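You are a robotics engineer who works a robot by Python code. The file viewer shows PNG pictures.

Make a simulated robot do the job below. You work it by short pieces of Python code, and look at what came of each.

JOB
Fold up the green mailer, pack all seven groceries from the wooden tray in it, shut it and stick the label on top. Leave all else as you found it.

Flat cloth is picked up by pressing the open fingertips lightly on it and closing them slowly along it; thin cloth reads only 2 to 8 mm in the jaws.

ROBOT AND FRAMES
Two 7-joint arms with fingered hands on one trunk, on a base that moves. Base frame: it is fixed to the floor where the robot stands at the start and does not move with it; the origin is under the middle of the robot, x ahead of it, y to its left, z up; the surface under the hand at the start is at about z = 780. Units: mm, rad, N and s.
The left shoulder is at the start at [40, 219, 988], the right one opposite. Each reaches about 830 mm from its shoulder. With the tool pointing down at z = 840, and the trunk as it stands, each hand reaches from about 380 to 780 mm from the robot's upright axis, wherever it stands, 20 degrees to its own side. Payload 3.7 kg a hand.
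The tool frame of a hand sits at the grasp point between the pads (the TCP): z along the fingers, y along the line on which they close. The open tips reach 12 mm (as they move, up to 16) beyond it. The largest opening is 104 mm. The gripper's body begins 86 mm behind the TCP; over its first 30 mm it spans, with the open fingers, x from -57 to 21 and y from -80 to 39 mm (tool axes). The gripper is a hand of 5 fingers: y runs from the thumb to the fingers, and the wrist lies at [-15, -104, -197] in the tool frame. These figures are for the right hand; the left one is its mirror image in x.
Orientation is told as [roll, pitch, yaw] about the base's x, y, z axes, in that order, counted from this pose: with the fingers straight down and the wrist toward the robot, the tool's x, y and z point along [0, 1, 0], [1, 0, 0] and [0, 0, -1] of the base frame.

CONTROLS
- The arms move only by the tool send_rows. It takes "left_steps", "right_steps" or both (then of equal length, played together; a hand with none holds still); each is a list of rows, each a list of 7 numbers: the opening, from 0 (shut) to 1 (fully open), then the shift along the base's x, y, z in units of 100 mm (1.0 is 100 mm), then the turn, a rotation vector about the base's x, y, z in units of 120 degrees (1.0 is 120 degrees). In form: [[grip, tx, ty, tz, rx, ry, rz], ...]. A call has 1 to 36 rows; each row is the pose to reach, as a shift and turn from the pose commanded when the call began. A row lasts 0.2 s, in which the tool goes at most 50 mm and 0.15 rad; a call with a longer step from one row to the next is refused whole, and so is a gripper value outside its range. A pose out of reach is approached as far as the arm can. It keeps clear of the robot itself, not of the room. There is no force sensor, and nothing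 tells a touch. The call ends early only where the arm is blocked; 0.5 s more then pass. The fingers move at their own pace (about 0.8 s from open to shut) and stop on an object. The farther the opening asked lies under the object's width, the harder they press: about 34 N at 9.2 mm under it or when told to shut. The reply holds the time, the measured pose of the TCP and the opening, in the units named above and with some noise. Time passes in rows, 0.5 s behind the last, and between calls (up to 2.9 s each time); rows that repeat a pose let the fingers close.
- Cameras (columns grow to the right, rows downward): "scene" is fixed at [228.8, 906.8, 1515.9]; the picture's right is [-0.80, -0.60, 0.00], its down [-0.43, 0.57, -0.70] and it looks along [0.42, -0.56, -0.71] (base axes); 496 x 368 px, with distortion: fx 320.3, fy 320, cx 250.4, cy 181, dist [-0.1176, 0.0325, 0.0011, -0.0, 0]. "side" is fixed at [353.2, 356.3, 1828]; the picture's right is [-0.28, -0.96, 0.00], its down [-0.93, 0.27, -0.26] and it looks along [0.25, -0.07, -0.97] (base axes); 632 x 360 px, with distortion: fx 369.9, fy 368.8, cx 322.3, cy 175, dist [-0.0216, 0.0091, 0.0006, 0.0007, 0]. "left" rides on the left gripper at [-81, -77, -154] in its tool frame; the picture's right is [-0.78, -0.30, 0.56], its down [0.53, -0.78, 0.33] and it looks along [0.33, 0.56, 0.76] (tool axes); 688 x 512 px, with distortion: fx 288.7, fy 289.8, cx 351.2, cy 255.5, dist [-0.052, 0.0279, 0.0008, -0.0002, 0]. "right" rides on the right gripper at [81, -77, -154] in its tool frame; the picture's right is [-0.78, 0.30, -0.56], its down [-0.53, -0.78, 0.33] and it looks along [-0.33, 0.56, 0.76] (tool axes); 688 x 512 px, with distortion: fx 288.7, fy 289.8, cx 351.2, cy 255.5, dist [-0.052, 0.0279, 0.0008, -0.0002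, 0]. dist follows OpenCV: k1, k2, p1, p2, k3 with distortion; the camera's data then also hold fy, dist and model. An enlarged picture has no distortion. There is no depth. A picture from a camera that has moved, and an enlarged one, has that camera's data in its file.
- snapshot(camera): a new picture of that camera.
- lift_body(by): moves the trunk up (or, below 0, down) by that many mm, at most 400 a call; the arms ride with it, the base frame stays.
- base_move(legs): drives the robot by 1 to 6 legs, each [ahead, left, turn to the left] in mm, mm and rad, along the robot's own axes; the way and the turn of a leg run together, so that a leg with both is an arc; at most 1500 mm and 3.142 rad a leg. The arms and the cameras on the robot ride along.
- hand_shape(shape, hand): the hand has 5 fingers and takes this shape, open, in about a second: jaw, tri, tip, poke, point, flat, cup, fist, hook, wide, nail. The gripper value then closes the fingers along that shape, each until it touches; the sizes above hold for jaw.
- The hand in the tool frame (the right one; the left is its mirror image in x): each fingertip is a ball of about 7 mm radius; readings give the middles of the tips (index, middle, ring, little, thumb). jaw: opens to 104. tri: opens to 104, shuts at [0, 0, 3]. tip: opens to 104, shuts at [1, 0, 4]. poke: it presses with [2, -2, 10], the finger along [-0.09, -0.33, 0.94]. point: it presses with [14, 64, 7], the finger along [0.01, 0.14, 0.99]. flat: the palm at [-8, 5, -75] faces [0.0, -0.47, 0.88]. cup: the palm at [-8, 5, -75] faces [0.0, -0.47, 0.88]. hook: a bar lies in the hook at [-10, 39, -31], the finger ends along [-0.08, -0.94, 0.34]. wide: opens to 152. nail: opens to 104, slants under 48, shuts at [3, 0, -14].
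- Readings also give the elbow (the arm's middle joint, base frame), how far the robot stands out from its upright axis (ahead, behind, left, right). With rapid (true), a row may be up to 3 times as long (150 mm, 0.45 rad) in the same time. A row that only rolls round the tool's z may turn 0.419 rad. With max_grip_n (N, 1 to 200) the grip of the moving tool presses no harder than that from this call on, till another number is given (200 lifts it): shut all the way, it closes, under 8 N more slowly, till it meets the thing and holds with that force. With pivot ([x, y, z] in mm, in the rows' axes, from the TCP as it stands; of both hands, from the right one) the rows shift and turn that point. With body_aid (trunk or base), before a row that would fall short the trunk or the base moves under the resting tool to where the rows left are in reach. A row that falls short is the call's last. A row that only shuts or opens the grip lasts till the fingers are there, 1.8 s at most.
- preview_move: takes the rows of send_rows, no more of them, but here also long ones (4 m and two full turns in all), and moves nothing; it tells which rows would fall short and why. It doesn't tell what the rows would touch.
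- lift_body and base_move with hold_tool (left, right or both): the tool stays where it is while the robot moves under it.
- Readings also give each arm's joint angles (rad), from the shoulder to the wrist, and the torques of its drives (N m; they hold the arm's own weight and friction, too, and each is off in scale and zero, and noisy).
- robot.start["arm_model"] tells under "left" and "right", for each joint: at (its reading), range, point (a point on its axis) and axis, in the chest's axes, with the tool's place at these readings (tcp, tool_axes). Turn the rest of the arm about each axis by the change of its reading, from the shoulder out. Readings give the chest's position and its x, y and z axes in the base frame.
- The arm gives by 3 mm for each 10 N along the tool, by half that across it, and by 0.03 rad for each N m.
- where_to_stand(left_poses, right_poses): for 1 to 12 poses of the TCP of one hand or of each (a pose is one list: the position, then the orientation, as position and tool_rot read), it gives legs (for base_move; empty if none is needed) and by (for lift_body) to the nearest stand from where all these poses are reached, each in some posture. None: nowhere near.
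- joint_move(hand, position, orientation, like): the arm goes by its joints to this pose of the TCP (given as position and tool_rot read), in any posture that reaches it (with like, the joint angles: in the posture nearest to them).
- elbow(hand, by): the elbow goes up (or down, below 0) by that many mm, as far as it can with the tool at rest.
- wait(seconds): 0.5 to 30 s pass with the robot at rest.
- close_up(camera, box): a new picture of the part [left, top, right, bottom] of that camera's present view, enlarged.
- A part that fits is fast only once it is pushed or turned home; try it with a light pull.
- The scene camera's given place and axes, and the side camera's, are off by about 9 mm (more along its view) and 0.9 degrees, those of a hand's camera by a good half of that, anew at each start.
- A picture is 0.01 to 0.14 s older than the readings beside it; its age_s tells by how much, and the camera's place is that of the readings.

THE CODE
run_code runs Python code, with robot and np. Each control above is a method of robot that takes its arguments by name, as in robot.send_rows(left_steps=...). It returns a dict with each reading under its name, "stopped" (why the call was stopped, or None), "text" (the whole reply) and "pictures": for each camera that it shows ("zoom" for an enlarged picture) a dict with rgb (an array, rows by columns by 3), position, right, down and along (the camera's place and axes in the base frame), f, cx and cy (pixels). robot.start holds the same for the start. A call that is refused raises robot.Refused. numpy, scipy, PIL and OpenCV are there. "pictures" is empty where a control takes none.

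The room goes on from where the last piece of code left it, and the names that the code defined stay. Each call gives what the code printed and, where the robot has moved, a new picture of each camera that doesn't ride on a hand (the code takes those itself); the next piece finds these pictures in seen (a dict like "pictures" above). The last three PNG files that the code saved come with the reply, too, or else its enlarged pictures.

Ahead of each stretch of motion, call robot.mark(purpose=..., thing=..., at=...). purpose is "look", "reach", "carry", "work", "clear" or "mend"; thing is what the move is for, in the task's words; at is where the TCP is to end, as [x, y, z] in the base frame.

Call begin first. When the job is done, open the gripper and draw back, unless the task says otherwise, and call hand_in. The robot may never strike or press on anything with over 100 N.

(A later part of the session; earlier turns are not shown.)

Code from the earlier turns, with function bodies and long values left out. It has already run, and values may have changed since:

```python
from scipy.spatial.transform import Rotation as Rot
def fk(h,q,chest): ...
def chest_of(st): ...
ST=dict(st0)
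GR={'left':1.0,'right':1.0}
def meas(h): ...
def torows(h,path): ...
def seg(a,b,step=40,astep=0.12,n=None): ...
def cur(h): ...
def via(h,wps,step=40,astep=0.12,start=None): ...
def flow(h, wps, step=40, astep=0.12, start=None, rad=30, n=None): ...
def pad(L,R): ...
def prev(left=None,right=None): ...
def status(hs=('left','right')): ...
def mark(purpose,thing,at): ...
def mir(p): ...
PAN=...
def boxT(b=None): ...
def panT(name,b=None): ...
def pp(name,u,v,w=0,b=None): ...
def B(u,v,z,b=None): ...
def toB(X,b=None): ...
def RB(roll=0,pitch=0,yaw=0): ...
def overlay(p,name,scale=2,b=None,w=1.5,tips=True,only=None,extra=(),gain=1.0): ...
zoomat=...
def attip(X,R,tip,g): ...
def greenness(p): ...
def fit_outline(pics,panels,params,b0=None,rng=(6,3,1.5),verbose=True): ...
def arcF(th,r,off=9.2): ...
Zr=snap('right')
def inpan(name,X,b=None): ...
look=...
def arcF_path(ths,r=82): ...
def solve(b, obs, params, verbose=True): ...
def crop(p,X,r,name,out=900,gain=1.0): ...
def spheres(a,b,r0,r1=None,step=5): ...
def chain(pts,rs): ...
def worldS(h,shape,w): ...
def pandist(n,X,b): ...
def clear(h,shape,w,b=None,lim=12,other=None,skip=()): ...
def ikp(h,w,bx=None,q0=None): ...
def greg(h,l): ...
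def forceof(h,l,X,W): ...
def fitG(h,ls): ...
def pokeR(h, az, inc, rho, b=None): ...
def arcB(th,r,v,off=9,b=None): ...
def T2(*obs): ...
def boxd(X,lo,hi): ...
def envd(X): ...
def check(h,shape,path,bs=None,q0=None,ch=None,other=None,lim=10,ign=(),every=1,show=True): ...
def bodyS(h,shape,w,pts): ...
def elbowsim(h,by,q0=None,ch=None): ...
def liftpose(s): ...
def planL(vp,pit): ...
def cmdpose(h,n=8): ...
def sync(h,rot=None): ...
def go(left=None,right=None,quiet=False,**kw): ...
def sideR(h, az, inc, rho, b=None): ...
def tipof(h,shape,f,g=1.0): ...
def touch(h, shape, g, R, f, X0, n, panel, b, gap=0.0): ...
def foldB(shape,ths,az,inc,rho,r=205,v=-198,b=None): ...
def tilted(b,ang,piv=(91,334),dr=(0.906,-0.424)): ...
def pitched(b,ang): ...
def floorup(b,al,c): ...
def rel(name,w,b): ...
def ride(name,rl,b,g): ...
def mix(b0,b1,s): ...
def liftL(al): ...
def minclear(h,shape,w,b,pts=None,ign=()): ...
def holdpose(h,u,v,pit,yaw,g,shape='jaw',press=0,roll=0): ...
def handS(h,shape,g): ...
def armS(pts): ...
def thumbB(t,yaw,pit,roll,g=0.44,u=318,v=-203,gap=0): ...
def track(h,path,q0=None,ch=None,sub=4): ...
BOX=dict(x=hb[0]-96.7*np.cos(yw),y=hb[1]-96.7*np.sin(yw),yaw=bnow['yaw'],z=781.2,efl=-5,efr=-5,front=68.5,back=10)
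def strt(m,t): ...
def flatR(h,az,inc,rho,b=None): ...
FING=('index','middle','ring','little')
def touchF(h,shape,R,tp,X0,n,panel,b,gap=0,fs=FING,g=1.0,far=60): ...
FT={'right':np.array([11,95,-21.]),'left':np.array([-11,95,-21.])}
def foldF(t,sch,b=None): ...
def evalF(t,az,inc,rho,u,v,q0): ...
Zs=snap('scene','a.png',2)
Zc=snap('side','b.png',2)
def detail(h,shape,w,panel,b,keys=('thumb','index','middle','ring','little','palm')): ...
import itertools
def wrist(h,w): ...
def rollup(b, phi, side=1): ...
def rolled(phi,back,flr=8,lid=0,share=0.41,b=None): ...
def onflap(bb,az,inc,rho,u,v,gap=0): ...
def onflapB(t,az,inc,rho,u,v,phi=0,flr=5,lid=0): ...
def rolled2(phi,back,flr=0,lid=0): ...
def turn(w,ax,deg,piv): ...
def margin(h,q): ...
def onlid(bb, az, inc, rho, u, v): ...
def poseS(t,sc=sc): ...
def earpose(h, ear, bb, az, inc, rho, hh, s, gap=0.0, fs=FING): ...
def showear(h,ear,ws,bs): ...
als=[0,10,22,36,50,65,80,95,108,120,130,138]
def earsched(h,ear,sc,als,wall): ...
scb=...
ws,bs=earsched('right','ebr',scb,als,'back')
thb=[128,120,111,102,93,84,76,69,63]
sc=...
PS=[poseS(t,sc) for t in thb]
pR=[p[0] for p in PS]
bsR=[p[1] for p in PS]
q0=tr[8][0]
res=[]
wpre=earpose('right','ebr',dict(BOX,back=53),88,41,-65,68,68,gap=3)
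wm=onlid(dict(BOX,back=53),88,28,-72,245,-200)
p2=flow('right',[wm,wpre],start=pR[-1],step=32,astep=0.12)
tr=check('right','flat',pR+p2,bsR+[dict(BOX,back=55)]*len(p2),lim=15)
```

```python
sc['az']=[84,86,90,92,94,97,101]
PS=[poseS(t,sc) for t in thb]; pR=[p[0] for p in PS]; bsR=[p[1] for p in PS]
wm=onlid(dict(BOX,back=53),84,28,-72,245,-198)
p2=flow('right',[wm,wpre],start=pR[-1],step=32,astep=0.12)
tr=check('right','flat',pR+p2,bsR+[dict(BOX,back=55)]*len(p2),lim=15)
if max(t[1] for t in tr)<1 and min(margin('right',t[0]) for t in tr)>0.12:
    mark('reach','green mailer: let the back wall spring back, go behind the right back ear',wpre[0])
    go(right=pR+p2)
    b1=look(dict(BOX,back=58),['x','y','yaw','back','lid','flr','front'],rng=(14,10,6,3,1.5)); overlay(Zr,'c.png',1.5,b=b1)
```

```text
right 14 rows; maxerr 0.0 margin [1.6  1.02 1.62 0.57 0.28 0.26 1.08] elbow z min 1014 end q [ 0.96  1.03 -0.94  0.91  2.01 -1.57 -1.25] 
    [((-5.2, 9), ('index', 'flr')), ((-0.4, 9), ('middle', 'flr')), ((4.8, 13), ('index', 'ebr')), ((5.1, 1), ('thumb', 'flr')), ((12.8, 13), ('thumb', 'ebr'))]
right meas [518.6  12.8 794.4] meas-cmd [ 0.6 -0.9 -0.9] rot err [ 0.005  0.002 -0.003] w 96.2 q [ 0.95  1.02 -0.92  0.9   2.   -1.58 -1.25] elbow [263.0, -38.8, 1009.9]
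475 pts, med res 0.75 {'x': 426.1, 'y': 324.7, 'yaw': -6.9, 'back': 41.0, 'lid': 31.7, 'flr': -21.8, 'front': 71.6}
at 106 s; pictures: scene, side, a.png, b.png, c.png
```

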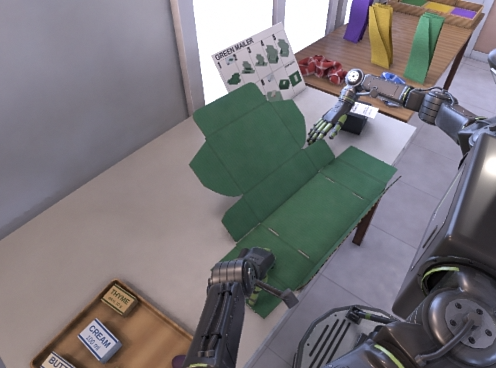

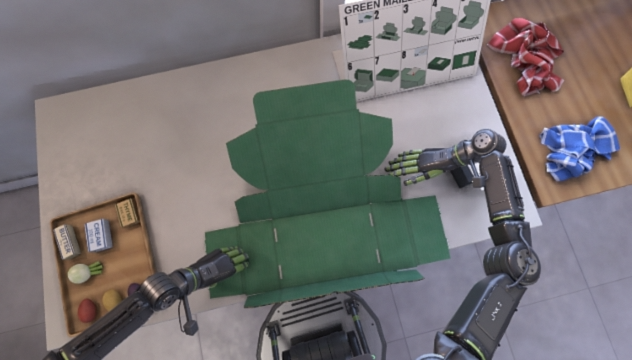

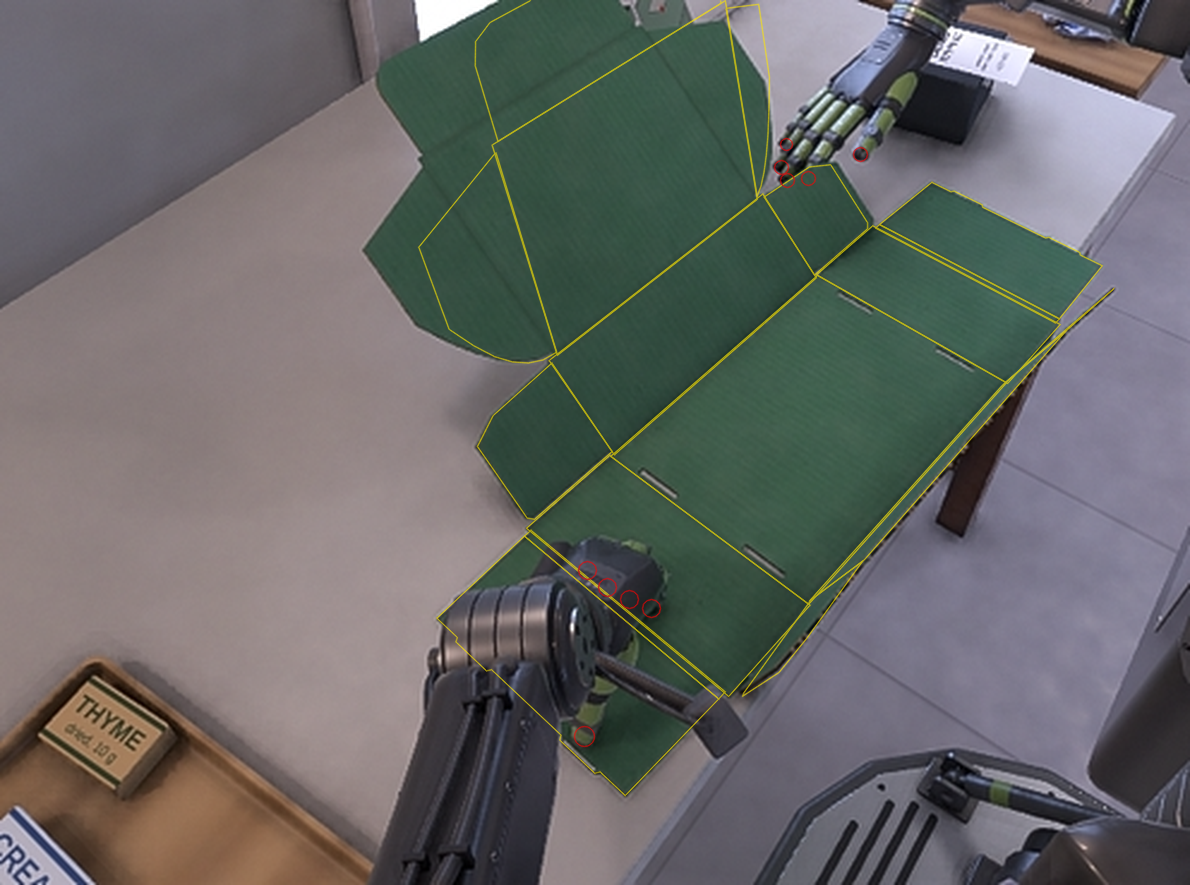

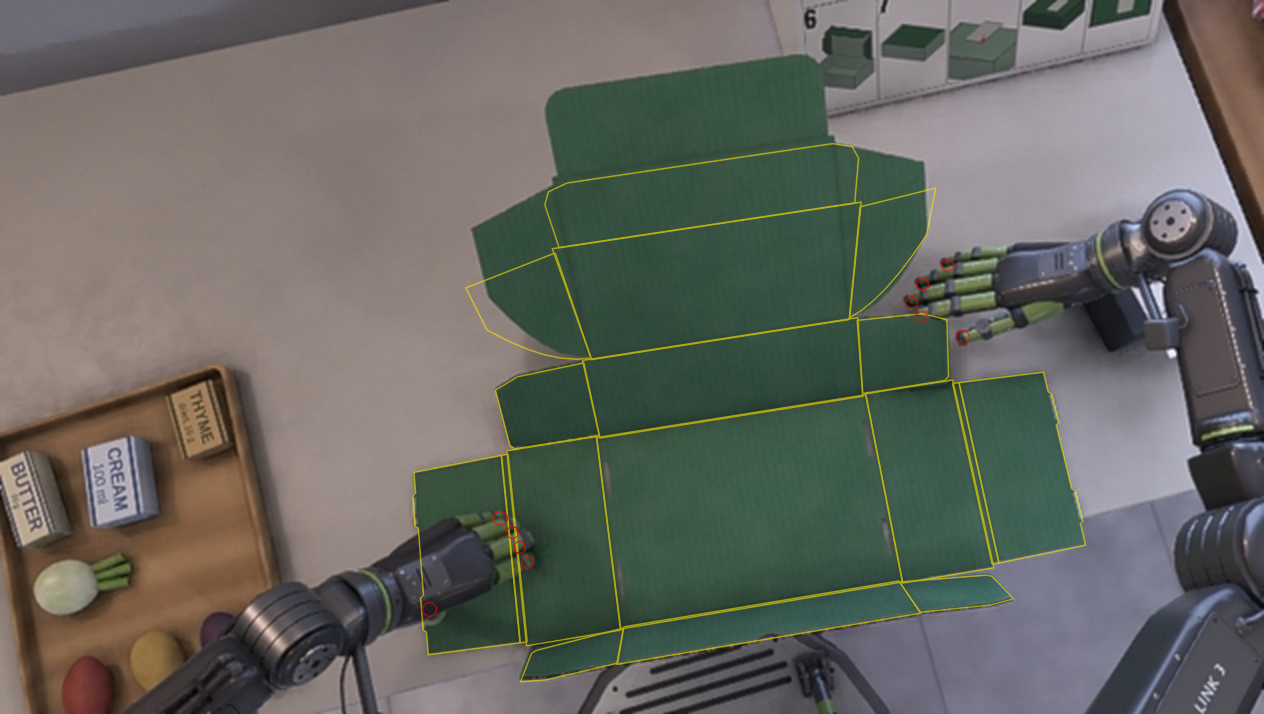

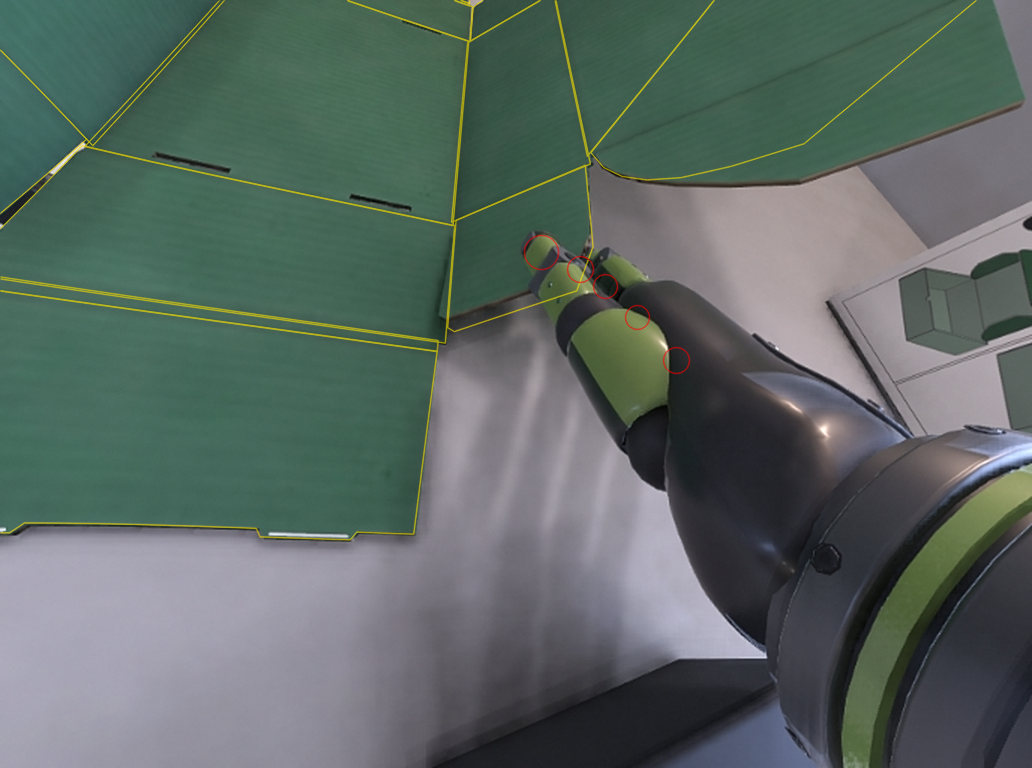

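```python
b1=fit_outline([Zs,Zc,Zr],list(PAN),['x','y','yaw','back','lid','flr','ebr','ebl','front'],dict(BOX,back=41,lid=0,ebr=7),rng=(10,6,3,1.5))
overlay(Zc,'a.png',2.4,b=b1); overlay(Zs,'b.png',2,b=b1); overlay(Zr,'c.png',1.5,b=b1)
print(detail('right','flat',(meas('right')[0],meas('right')[1],1),'ebr',b1))
```

```text
636 pts, med res 0.59 {'x': 426.0, 'y': 325.0, 'yaw': -6.9, 'back': 39.5, 'lid': 1.4, 'flr': 3.9, 'ebr': 6.4, 'ebl': -0.1, 'front': 71.6}
[('thumb', np.float64(20.5), 21, 22, [163.0, -244.0, 27.0]), ('index', np.float64(-2.7), 13, 19, [177.0, -227.0, -6.0]), ('middle', np.float64(17.6), 12, 20, [189.0, -234.0, -22.0]), ('ring', np.float64(38.5), 12, 19, [199.0, -239.0, -39.0]), ('little', np.float64(61.8), 11, 15, [206.0, -256.0, -58.0]), ('palm', np.float64(54.1), 0, 40, [204.0, -291.0, 21.0])]
at 106 s; pictures: a.png, b.png, c.png
```

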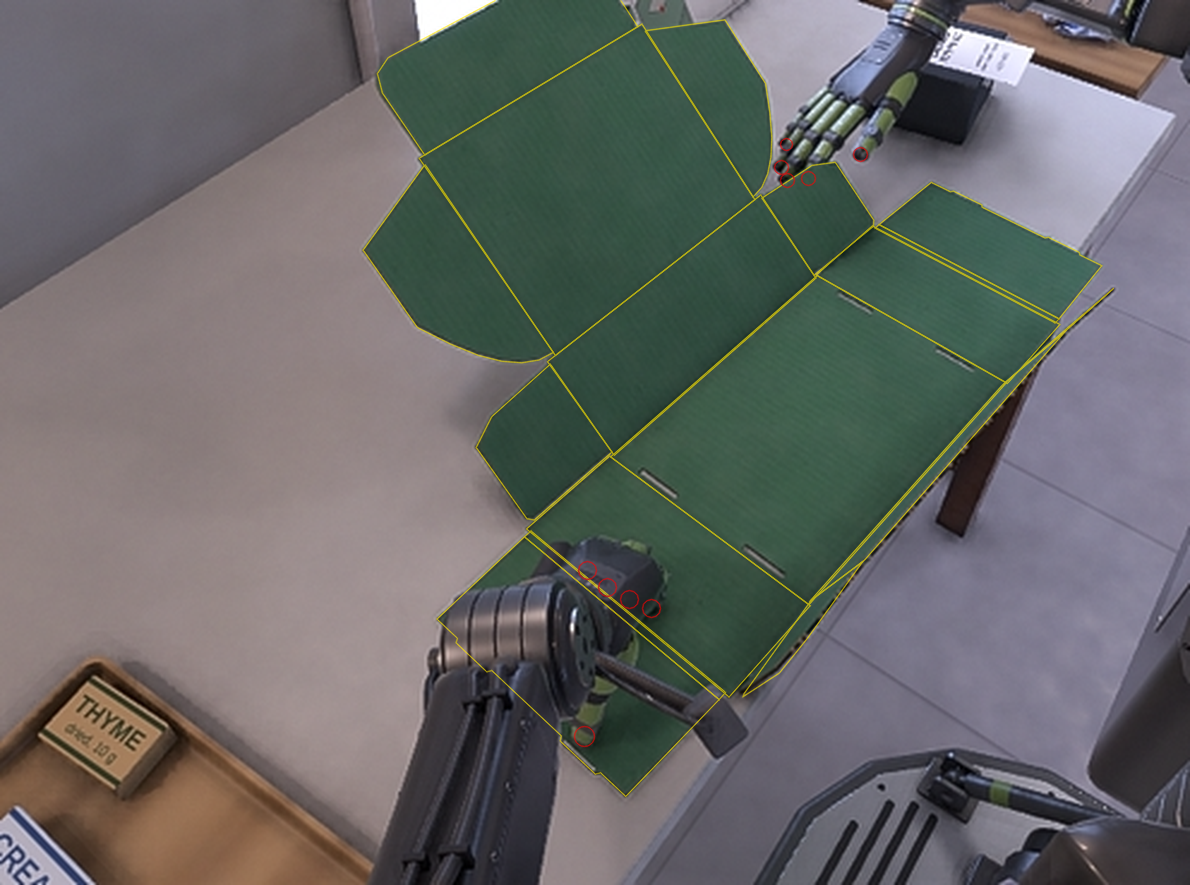

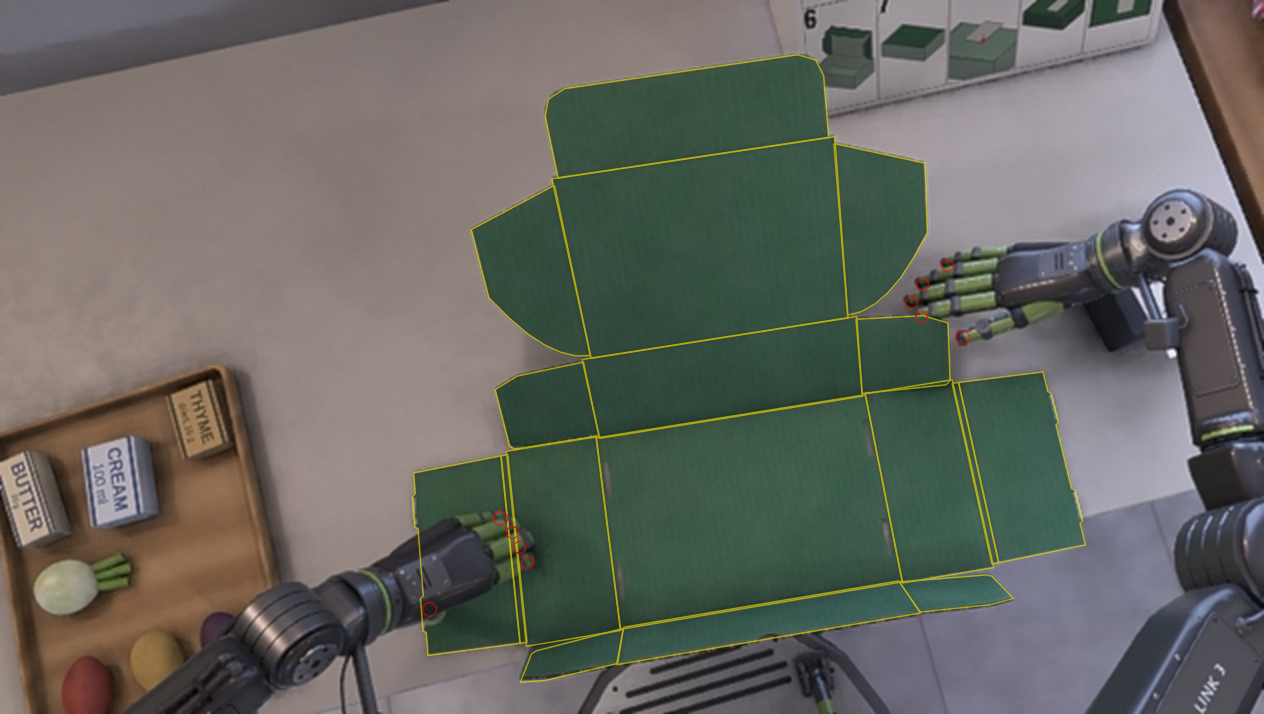

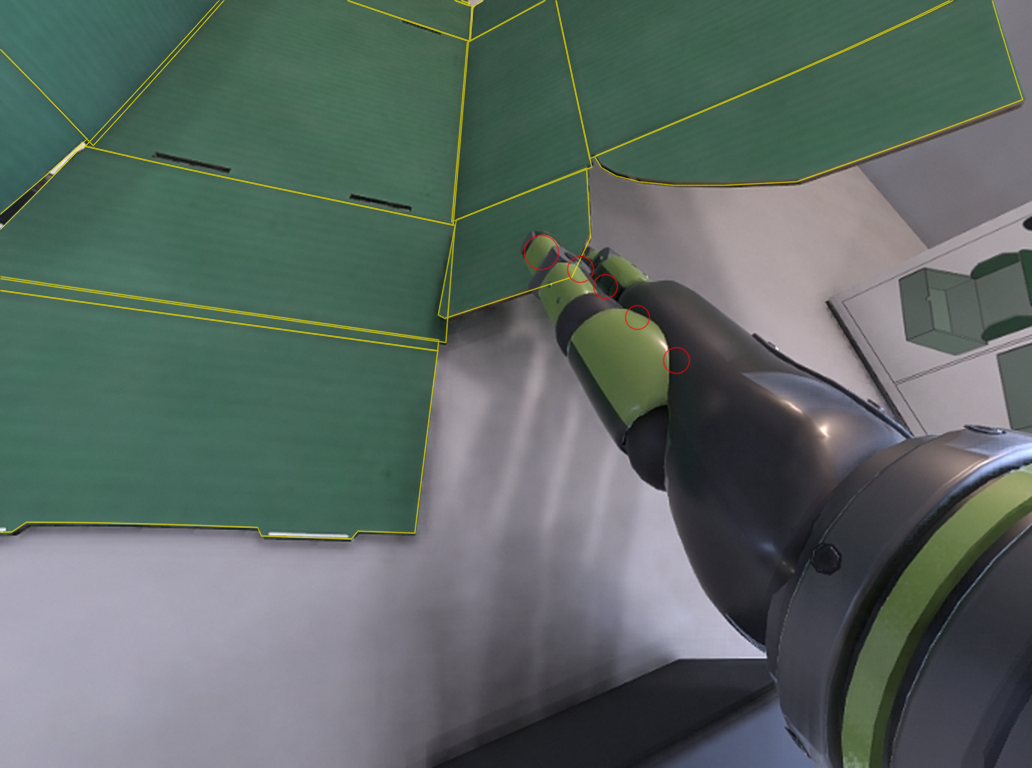

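```python
BOX.update(x=426.0,y=325.0,yaw=-6.9,back=39.5,lid=1.4,flr=3.9,ebr=6.4,front=71.6)
wh=holdpose('left',-8,25,-1.5,-58,.8)
c=cur('left'); m=meas('left')
pL=seg(c,(m[0]+[0,-1,9],c[1],.8),n=2)
pL+=flow('left',[(m[0]+[0,-25,40],c[1],.8),(wh[0]+[0,35,42],wh[1],.8),(wh[0]+[0,0,8],wh[1],.8)],start=pL[-1],step=42,rad=30)
pL+=seg(pL[-1],(wh[0]+[0,0,-16],wh[1],.8),n=3)
wRm=(meas('right')[0],meas('right')[1],1); ptsR=fk('right',np.array(ST['right_joint angles']),chest_of(ST))[2]
tr=check('left','jaw',pL,BOX,other=dict(worldS('right','flat',wRm),**armS(ptsR)),ign=('table',))
mark('reach','green mailer: hold its floor down',wh[0])
go(left=pL)
b1=look(dict(BOX),['x','y','yaw','back','ebr','outl','spl'],rng=(10,6,3,1.5))
Z=zoomat('scene',B(0,300,785),45,'c.png',1.5)
```

```text
left 13 rows; maxerr 0.0 margin [1.29 0.73 0.54 0.32 1.23 1.17 2.18] elbow z min 1046 end q [ 1.38  0.32 -1.84  1.97  0.78 -0.81  0.82] 
    [((-7.9, 12), ('thumb', 'floor')), ((-7.3, 12), ('index', 'floor')), ((-7.3, 12), ('middle', 'floor')), ((-7.0, 0), ('middle', 'outl')), ((-6.5, 0), ('middle', 'spl')), ((-6.4, 12), ('ring', 'floor')), ((-6.2, 0), ('index', 'outl')), ((-3.0, 0), ('ring', 'spl')), ((-2.0, 0), ('ring', 'inl')), ((-2.0, 0), ('ring', 'outl')), ((-1.6, 0), ('thumb', 'inl')), ((-1.4, 0), ('index', 'spl'))]
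left meas [421.9 347.  792.1] meas-cmd [ 0.8 -3.8 14.3] rot err [ 0.004 -0.    -0.001] w 86.3 q [ 1.42  0.3  -1.83  1.98  0.83 -0.84  0.83] elbow [411.6, 737.7, 1056.7]
670 pts, med res 0.63 {'x': 424.8, 'y': 326.4, 'yaw': -7.4, 'back': 39.7, 'ebr': 4.3, 'outl': -3.4, 'spl': 3.9}
at 109 s; pictures: scene, side, a.png, b.png, c.png
```

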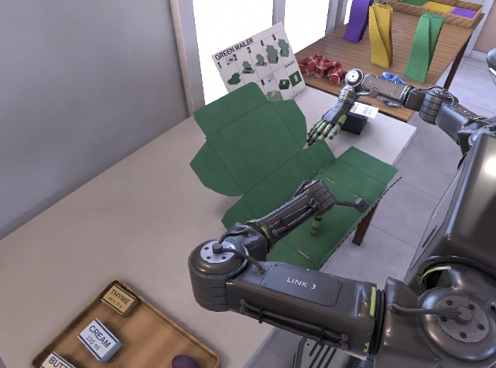

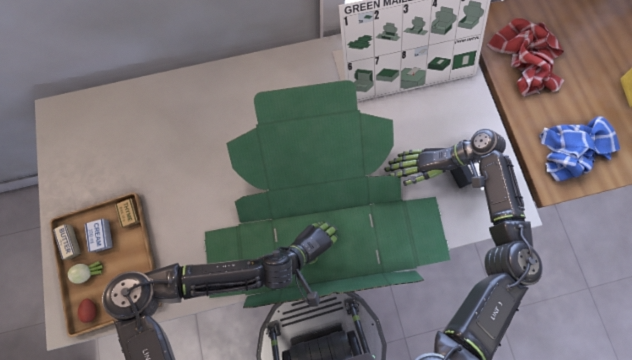

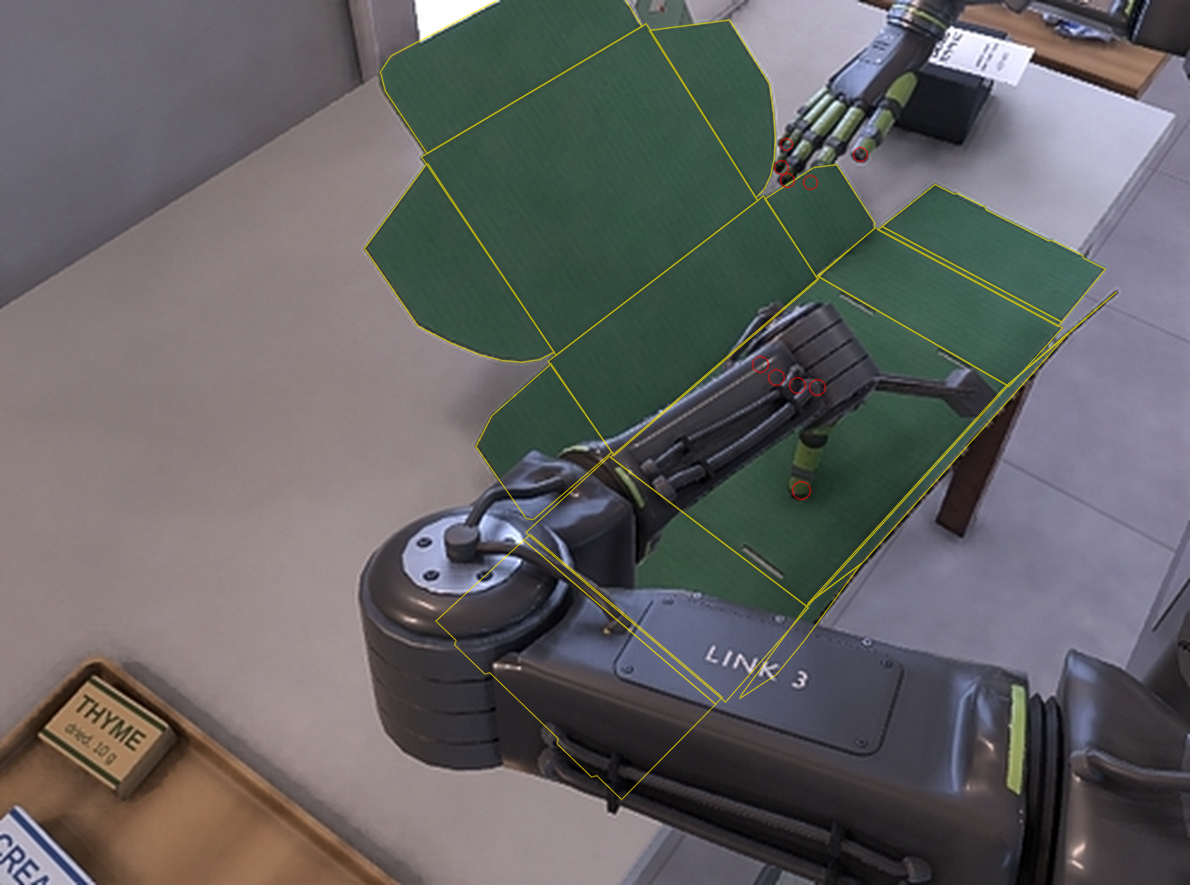

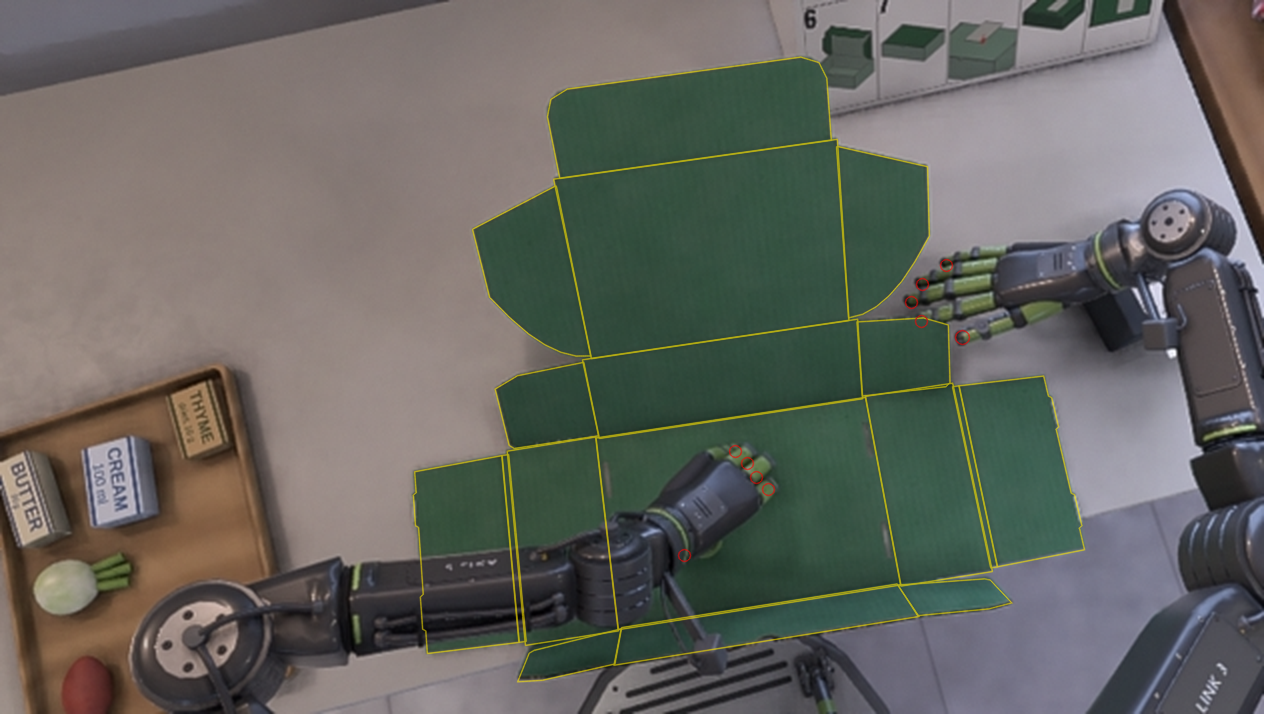

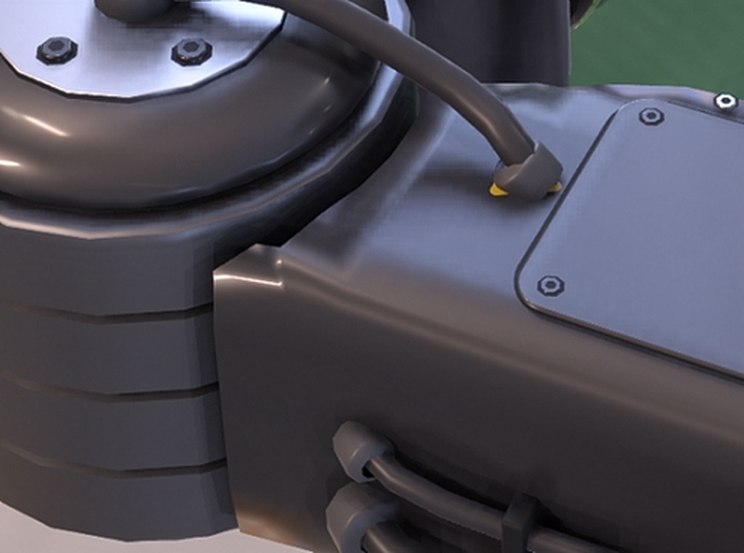

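```python
BOX.update(x=424.8,y=326.2,yaw=-7.3)
def armW(h,shape):
    w=(meas(h)[0],meas(h)[1],GR[h]); return dict(worldS(h,shape,w),**armS(fk(h,np.array(ST[h+'_joint angles']),chest_of(ST))[2]))
def steps(h,p):
    q=[cur(h)]+p; print('steps',[round(np.linalg.norm(a[0]-b[0])) for a,b in zip(q[:-1],q[1:])],[round(Rot.from_matrix(a[1]@b[1].T).magnitude(),2) for a,b in zip(q[:-1],q[1:])])
scb=dict(a=[8,22,50,80,116],th=[42,50,46,36,28],az=[88,88,86,82,76],inc=[41,40,36,30,25],rho=[-65,-68,-76,-86,-92],h=[62,56,53,50,48],s=[66,66,70,70,70])
als=[10,20,33,47,61,75,89,102,112,118]
ws,bs=earsched('right','ebr',scb,als,'back'); showear('right','ebr',ws,bs); steps('right',ws)
tr=check('right','flat',ws,bs,lim=15,other=armW('left','jaw'))
for w,bb in zip(ws,bs): print(toB(w[0]+w[1]@FT['right']).round(),end=' ')
```

```text
10 index -0.3 73.0 94.0 | 20 index -0.3 70.0 95.0 | 33 index -0.1 54.0 68.0 | 47 index -0.0 52.0 71.0 | 61 index -0.1 49.0 74.0 | 75 index -0.0 43.0 79.0 | 89 middle -0.4 53.0 66.0 | 102 middle -0.2 50.0 68.0 | 112 middle -0.2 49.0 69.0 | 118 middle -0.3 48.0 70.0 | 
steps [13, 22, 16, 12, 13, 17, 17, 17, 15, 9] [0.01, 0.04, 0.06, 0.07, 0.08, 0.09, 0.06, 0.05, 0.04, 0.02]
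right 10 rows; maxerr 0.0 margin [1.67 1.16 1.63 0.84 0.41 0.48 1.46] elbow z min 1013 end q [ 0.51  1.39 -0.84  1.67  2.45 -0.9  -1.54] 
    [((-0.4, 6), ('middle', 'ebr')), ((-0.3, 0), ('index', 'ebr')), ((8.9, 9), ('ring', 'ebr')), ((14.7, 0), ('thumb', 'ebr'))]
[ 147. -208.  816.] [ 127. -207.  830.] [ 111. -201.  842.] [ 100. -194.  851.] [  92. -183.  860.] [  85. -168.  867.] [  82. -153.  870.] [  82. -138.  870.] [  84. -125.  867.] [  86. -118.  864.]
at 109 s; pictures: none, as the robot has not moved
```

```python
mark('work','green mailer: fold the right back ear in',ws[-1][0])
go(right=ws)
b1=look(dict(bs[-1]),['x','y','yaw','back','ebr'],rng=(18,14,10,6,3,1.5)); overlay(Zr,'c.png',1.5,b=b1)
print(detail('right','flat',(meas('right')[0],meas('right')[1],1),'ebr',b1))
```

```text
right meas [479.4 116.9 810.8] meas-cmd [ 1.2 -0.9 -0.9] rot err [-0.001 -0.    -0.001] w 0.0 q [ 0.48  1.38 -0.78  1.65  2.44 -0.92 -1.54] elbow [152.1, -85.4, 1044.9]
782 pts, med res 0.64 {'x': 424.3, 'y': 325.8, 'yaw': -7.4, 'back': 33.5, 'ebr': 120.7}
[('thumb', np.float64(57.3), 21, 22, [105.0, -220.0, -66.0]), ('index', np.float64(10.2), 18, 19, [135.0, -214.0, -19.0]), ('middle', np.float64(-0.4), 19, 20, [152.0, -203.0, -8.0]), ('ring', np.float64(7.4), 18, 19, [169.0, -191.0, -16.0]), ('little', np.float64(27.6), 14, 15, [184.0, -168.0, -36.0]), ('palm', np.float64(94.9), 30, 40, [180.0, -175.0, -112.0])]
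at 112 s; pictures: scene, side, a.png, b.png, c.png
```

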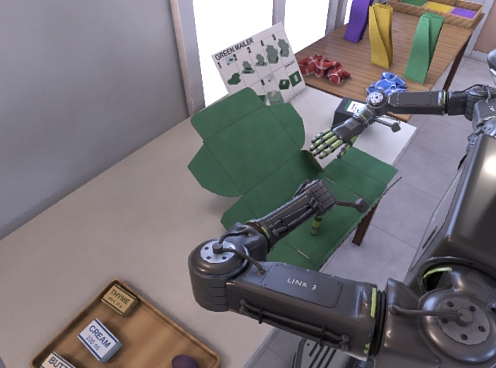

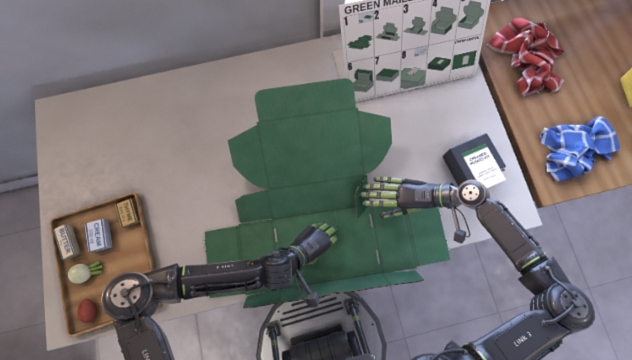

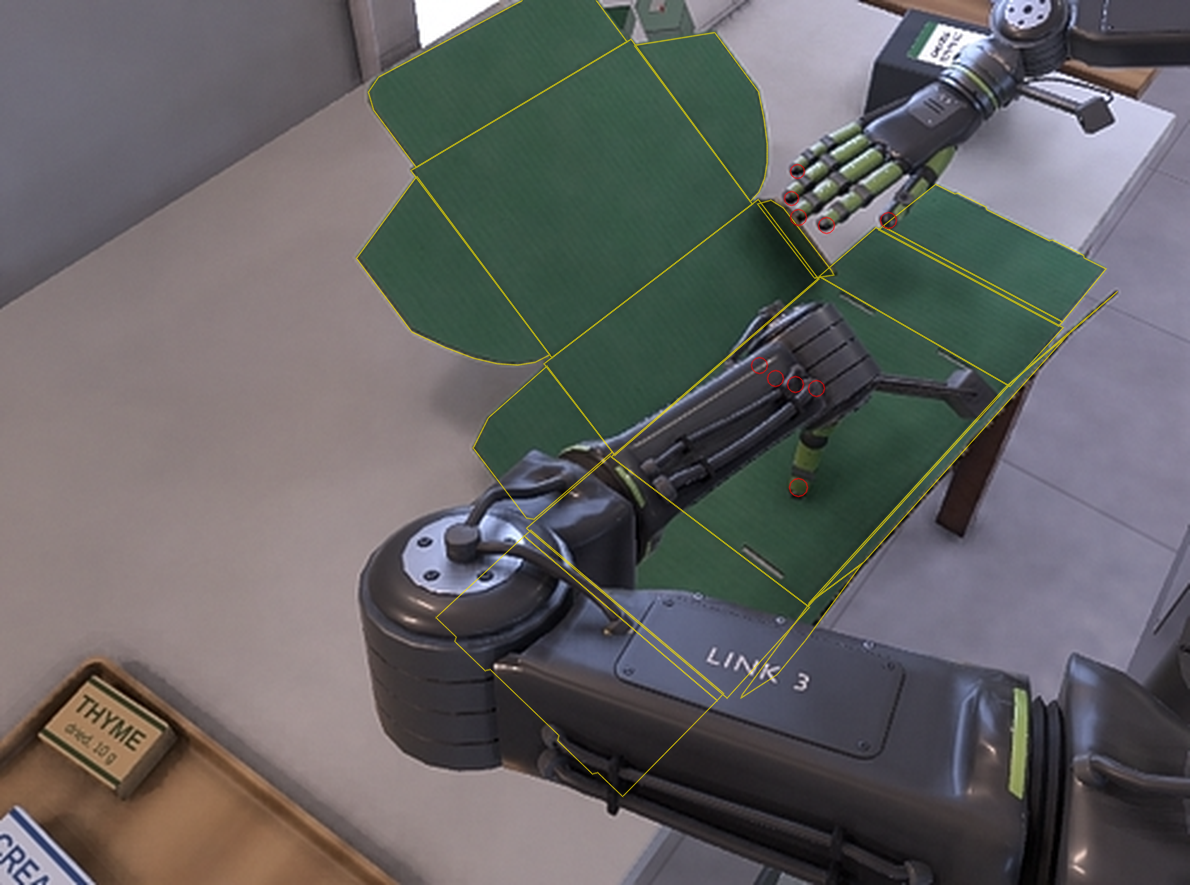

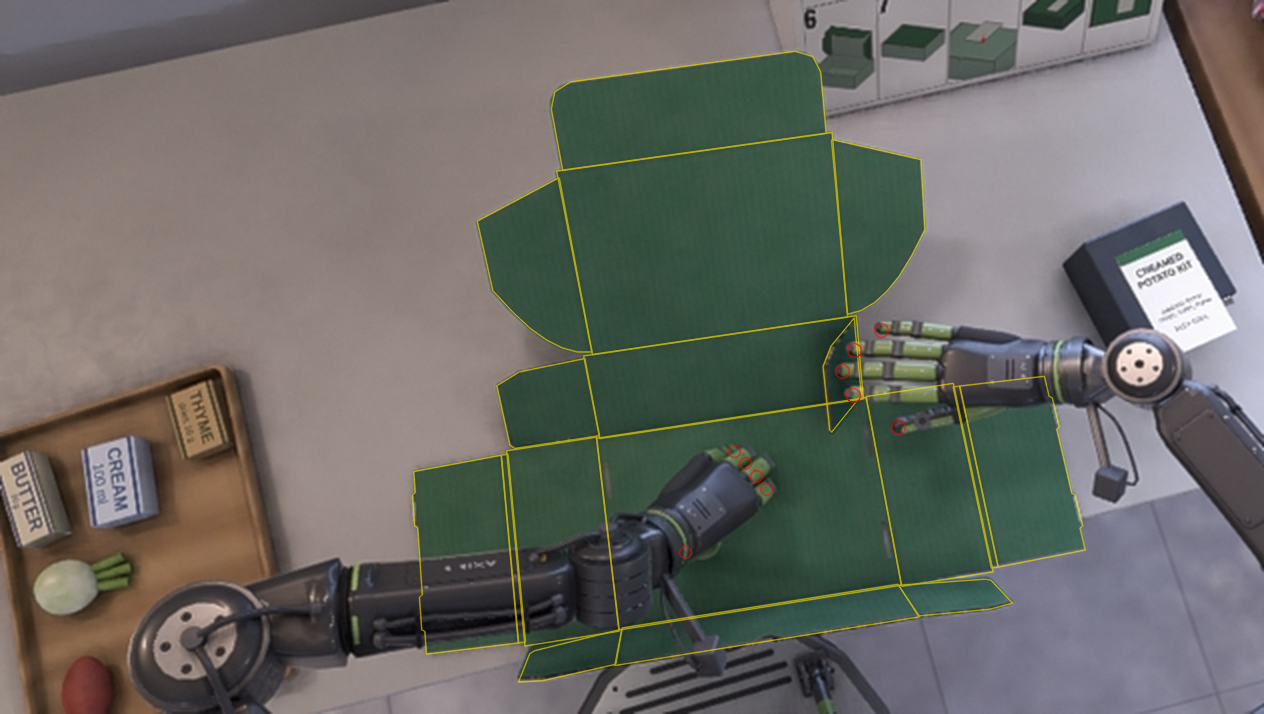

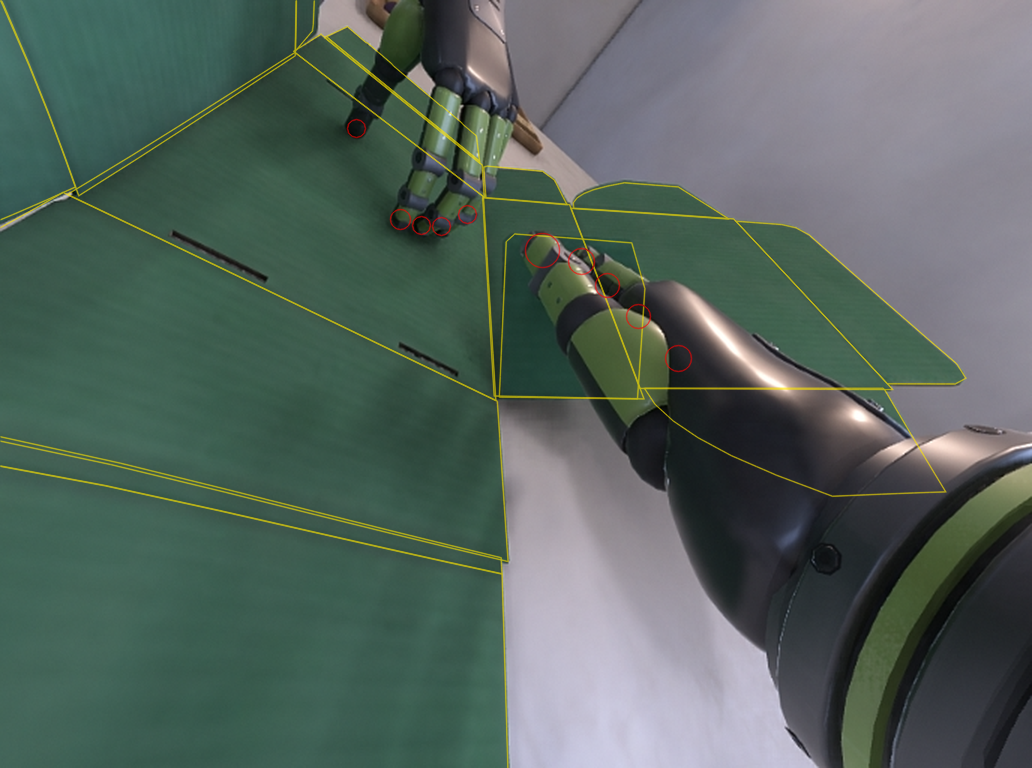

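```python
BOX.update(x=424.4,y=326.0,yaw=-7.4,back=33,ebr=60)
q0=np.array(ST['right_joint angles']); res=[]
for az,inc,rho in itertools.product((80,92,104),(20,32,44),(-70,-45,-20)):
    w=earpose('right','efr',dict(BOX),az,inc,rho,55,66,gap=8); w2=earpose('right','efr',dict(BOX,efr=118,front=64),az+8,inc,rho,52,68)
    t1=track('right',seg(cur('right'),w,n=4)+seg(w,w2,n=3),q0,sub=2); q,e,pts=t1[3]
    mc=minclear('right','flat',w,BOX,pts,[(f,'efr') for f in FING]); mc2=minclear('right','flat',w2,dict(BOX,efr=118,front=64),t1[-1][2],[(f,'efr') for f in FING])
    mg=min(margin('right',t[0]) for t in t1)
    res.append((round(min(mc[0],mc2[0],15)+min(mg,0.35)*40-max(t[1] for t in t1),1),az,inc,rho,mc,mc2,round(mg,2),q.round(2).tolist()))
res.sort(reverse=True); [print(r) for r in res[:10]];
```

```text
(np.float64(25.5), 104, 44, -70, (24.9, 'palm', 'efr'), (40.8, 'thumb', 'efr'), 0.26, [0.25, 2.1, -1.2, 2.25, 2.54, -0.79, -1.9])
(np.float64(23.9), 104, 44, -45, (24.1, 'palm', 'efr'), (34.5, 'thumb', 'efr'), 0.22, [0.23, 2.12, -1.16, 2.29, 2.55, -0.83, -1.43])
(np.float64(23.8), 104, 44, -20, (24.3, 'palm', 'efr'), (32.0, 'thumb', 'efr'), 0.22, [0.24, 2.12, -1.11, 2.29, 2.57, -0.9, -0.97])
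(np.float64(21.3), 92, 44, -45, (28.4, 'palm', 'efr'), (28.3, 'thumb', 'efr'), 0.16, [0.24, 2.18, -1.27, 2.35, 2.7, -0.69, -1.47])
(np.float64(20.8), 92, 44, -70, (28.5, 'palm', 'efr'), (30.3, 'thumb', 'efr'), 0.15, [0.27, 2.15, -1.32, 2.31, 2.69, -0.64, -1.93])
(np.float64(20.2), 104, 32, -45, (22.5, 'palm', 'efr'), (41.6, 'thumb', 'efr'), 0.13, [0.19, 2.01, -1.2, 2.12, 2.73, -1.01, -1.65])
(np.float64(20.1), 104, 32, -20, (26.6, 'palm', 'efr'), (35.8, 'little', 'outr'), 0.13, [0.21, 2.0, -1.16, 2.1, 2.73, -1.09, -1.18])
(np.float64(19.1), 92, 44, -20, (35.9, 'palm', 'efr'), (28.5, 'thumb', 'efr'), 0.1, [0.23, 2.19, -1.23, 2.3, 2.76, -0.79, -1.07])
(np.float64(19.0), 104, 32, -70, (23.8, 'palm', 'efr'), (45.8, 'thumb', 'efr'), 0.1, [0.19, 1.98, -1.22, 2.08, 2.74, -0.96, -2.12])
(np.float64(16.2), 104, 20, -20, (34.9, 'palm', 'efr'), (31.0, 'little', 'outr'), 0.03, [0.14, 1.85, -1.17, 1.89, 2.83, -1.3, -1.32])
at 112 s; pictures: none, as the robot has not moved
```

```python
scf=dict(a=[0,22,50,80,120],th=[72,87,84,74,63],az=[104,106,110,114,118],inc=[42,41,39,37,35],rho=[-50,-48,-44,-40,-36],h=[56,54,52,50,48],s=[66,66,68,70,70])
alf=[-5,6,18,31,45,59,73,87,100,111,120]
wf,bf=earsched('right','efr',scf,alf,'front'); showear('right','efr',wf,bf)
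wpre=earpose('right','efr',dict(BOX),104,42,-50,56,66,gap=8)
c=cur('right'); vh=boxT()[1][:,1]; uh=boxT()[1][:,0]
w1=(c[0]-vh*75+[0,0,5],c[1],1); 
w2=attip(B(-40,-255,885),flatR('right',95,38,-65),FT['right'],1); w3=attip(B(-175,-250,875),flatR('right',104,42,-50),FT['right'],1)
p1=flow('right',[w1,w2,w3,wpre],step=40,rad=40); steps('right',p1+wf)
bs1=[dict(BOX,ebr=max(60,120-22*(i+1))) for i in range(len(p1))]
tr=check('right','flat',p1+wf,bs1+bf,lim=15,other=armW('left','jaw'))
prev(right=p1+wf)
```

```text
-5 little -0.3 81.0 91.0 | 6 little -0.3 78.0 91.0 | 18 little -0.4 73.0 91.0 | 31 little -0.2 50.0 83.0 | 45 ring -0.0 51.0 67.0 | 59 middle -0.2 54.0 59.0 | 73 middle -0.3 49.0 67.0 | 87 middle -0.1 45.0 70.0 | 100 middle -0.2 42.0 71.0 | 111 middle -0.4 41.0 71.0 | 120 middle -0.4 40.0 71.0 | 
steps [22, 37, 37, 37, 37, 37, 37, 37, 37, 37, 37, 37, 15, 10, 24, 31, 26, 25, 21, 16, 16, 16, 14, 12] [0.0, 0.01, 0.08, 0.11, 0.11, 0.11, 0.08, 0.06, 0.06, 0.05, 0.02, 0.0, 0.0, 0.0, 0.01, 0.02, 0.03, 0.03, 0.03, 0.03, 0.03, 0.02, 0.02, 0.02]
right 24 rows; maxerr 0.0 margin [1.35 0.44 1.35 0.26 0.22 0.42 1.34] elbow z min 1037 end q [ 0.33  1.36 -0.54  1.84  2.2  -1.58 -0.73] 
    [((-3.5, 0), ('middle', 'ebr')), ((-0.4, 15), ('little', 'efr')), ((-0.4, 22), ('middle', 'efr')), ((-0.0, 17), ('ring', 'efr')), ((2.2, 0), ('index', 'ebr')), ((2.2, 23), ('index', 'efr')), ((8.6, 0), ('ring', 'ebr'))]
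every row is in reach
at 112 s; pictures: scene, side
```

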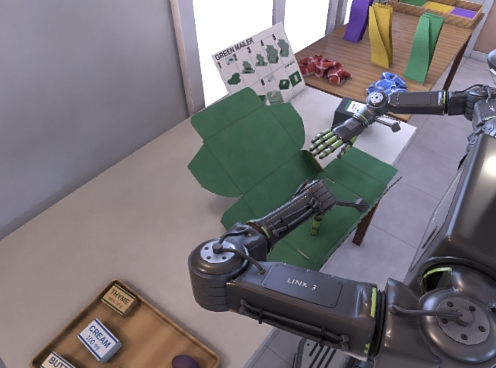

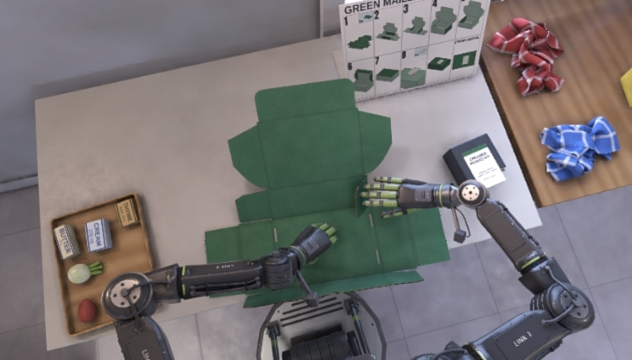

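```python
scf['h']=[46,46,48,50,50]; scf['s']=[62,63,68,70,70]
wf,bf=earsched('right','efr',scf,alf,'front'); showear('right','efr',wf,bf)
wpre=earpose('right','efr',dict(BOX),104,42,-50,46,62,gap=8)
w3=attip(B(-172,-245,868),flatR('right',104,42,-50),FT['right'],1)
p1=seg(c,(c[0]-vh*20,c[1],1),n=1); p1+=flow('right',[w1,w2,w3,wpre],step=42,rad=40,start=p1[-1])
tr=check('right','flat',p1+wf,[dict(BOX,ebr=max(60,120-18*(i+1))) for i in range(len(p1))]+bf,lim=12,other=armW('left','jaw'))
mark('work','green mailer: fold the right front ear in',wf[-1][0])
go(right=p1+wf)
b1=look(dict(bf[-1]),['x','y','yaw','back','ebr','front','efr'],rng=(18,14,10,6,3,1.5)); overlay(Zr,'c.png',1.5,b=b1)
print(detail('right','flat',(meas('right')[0],meas('right')[1],1),'efr',b1))
```

```text
-5 little -0.2 79.0 94.0 | 6 little -0.1 76.0 95.0 | 18 little -0.5 68.0 92.0 | 31 little -0.2 43.0 81.0 | 45 ring -0.0 46.0 67.0 | 59 middle -0.2 51.0 59.0 | 73 middle -0.3 48.0 67.0 | 87 middle -0.1 45.0 70.0 | 100 middle -0.2 43.0 71.0 | 111 middle -0.4 42.0 71.0 | 120 middle -0.4 42.0 71.0 | 
right 24 rows; maxerr 0.0 margin [1.36 0.47 1.35 0.26 0.23 0.43 1.33] elbow z min 1040 end q [ 0.35  1.37 -0.56  1.84  2.21 -1.57 -0.73] 
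    [((-1.8, 0), ('middle', 'ebr')), ((-0.5, 15), ('little', 'efr')), ((-0.4, 22), ('middle', 'efr')), ((-0.0, 17), ('ring', 'efr')), ((2.2, 23), ('index', 'efr')), ((4.2, 1), ('index', 'ebr')), ((9.7, 0), ('ring', 'ebr'))]
right meas [310.3 128.  849.9] meas-cmd [-0.2 -1.  -0.3] rot err [-0.001 -0.002  0.003] w 0.0 q [ 0.43  1.4  -0.67  1.83  2.23 -1.55 -0.77] elbow [147.4, -85.4, 1052.0]
776 pts, med res 0.9 {'x': 424.1, 'y': 325.9, 'yaw': -7.4, 'back': 31.6, 'ebr': 62.1, 'front': 72.5, 'efr': 177.7}
[('thumb', np.float64(52.1), 21, 22, [-214.0, -129.0, -54.0]), ('index', np.float64(42.1), 18, 19, [-171.0, -165.0, -51.0]), ('middle', np.float64(48.1), 19, 20, [-149.0, -170.0, -57.0]), ('ring', np.float64(63.5), 18, 19, [-135.0, -161.0, -72.0]), ('little', np.float64(80.8), 14, 15, [-122.0, -135.0, -89.0]), ('palm', np.float64(98.8), 0, 40, [-208.0, -92.0, -104.0])]
at 118 s; pictures: scene, side, a.png, b.png, c.png
```

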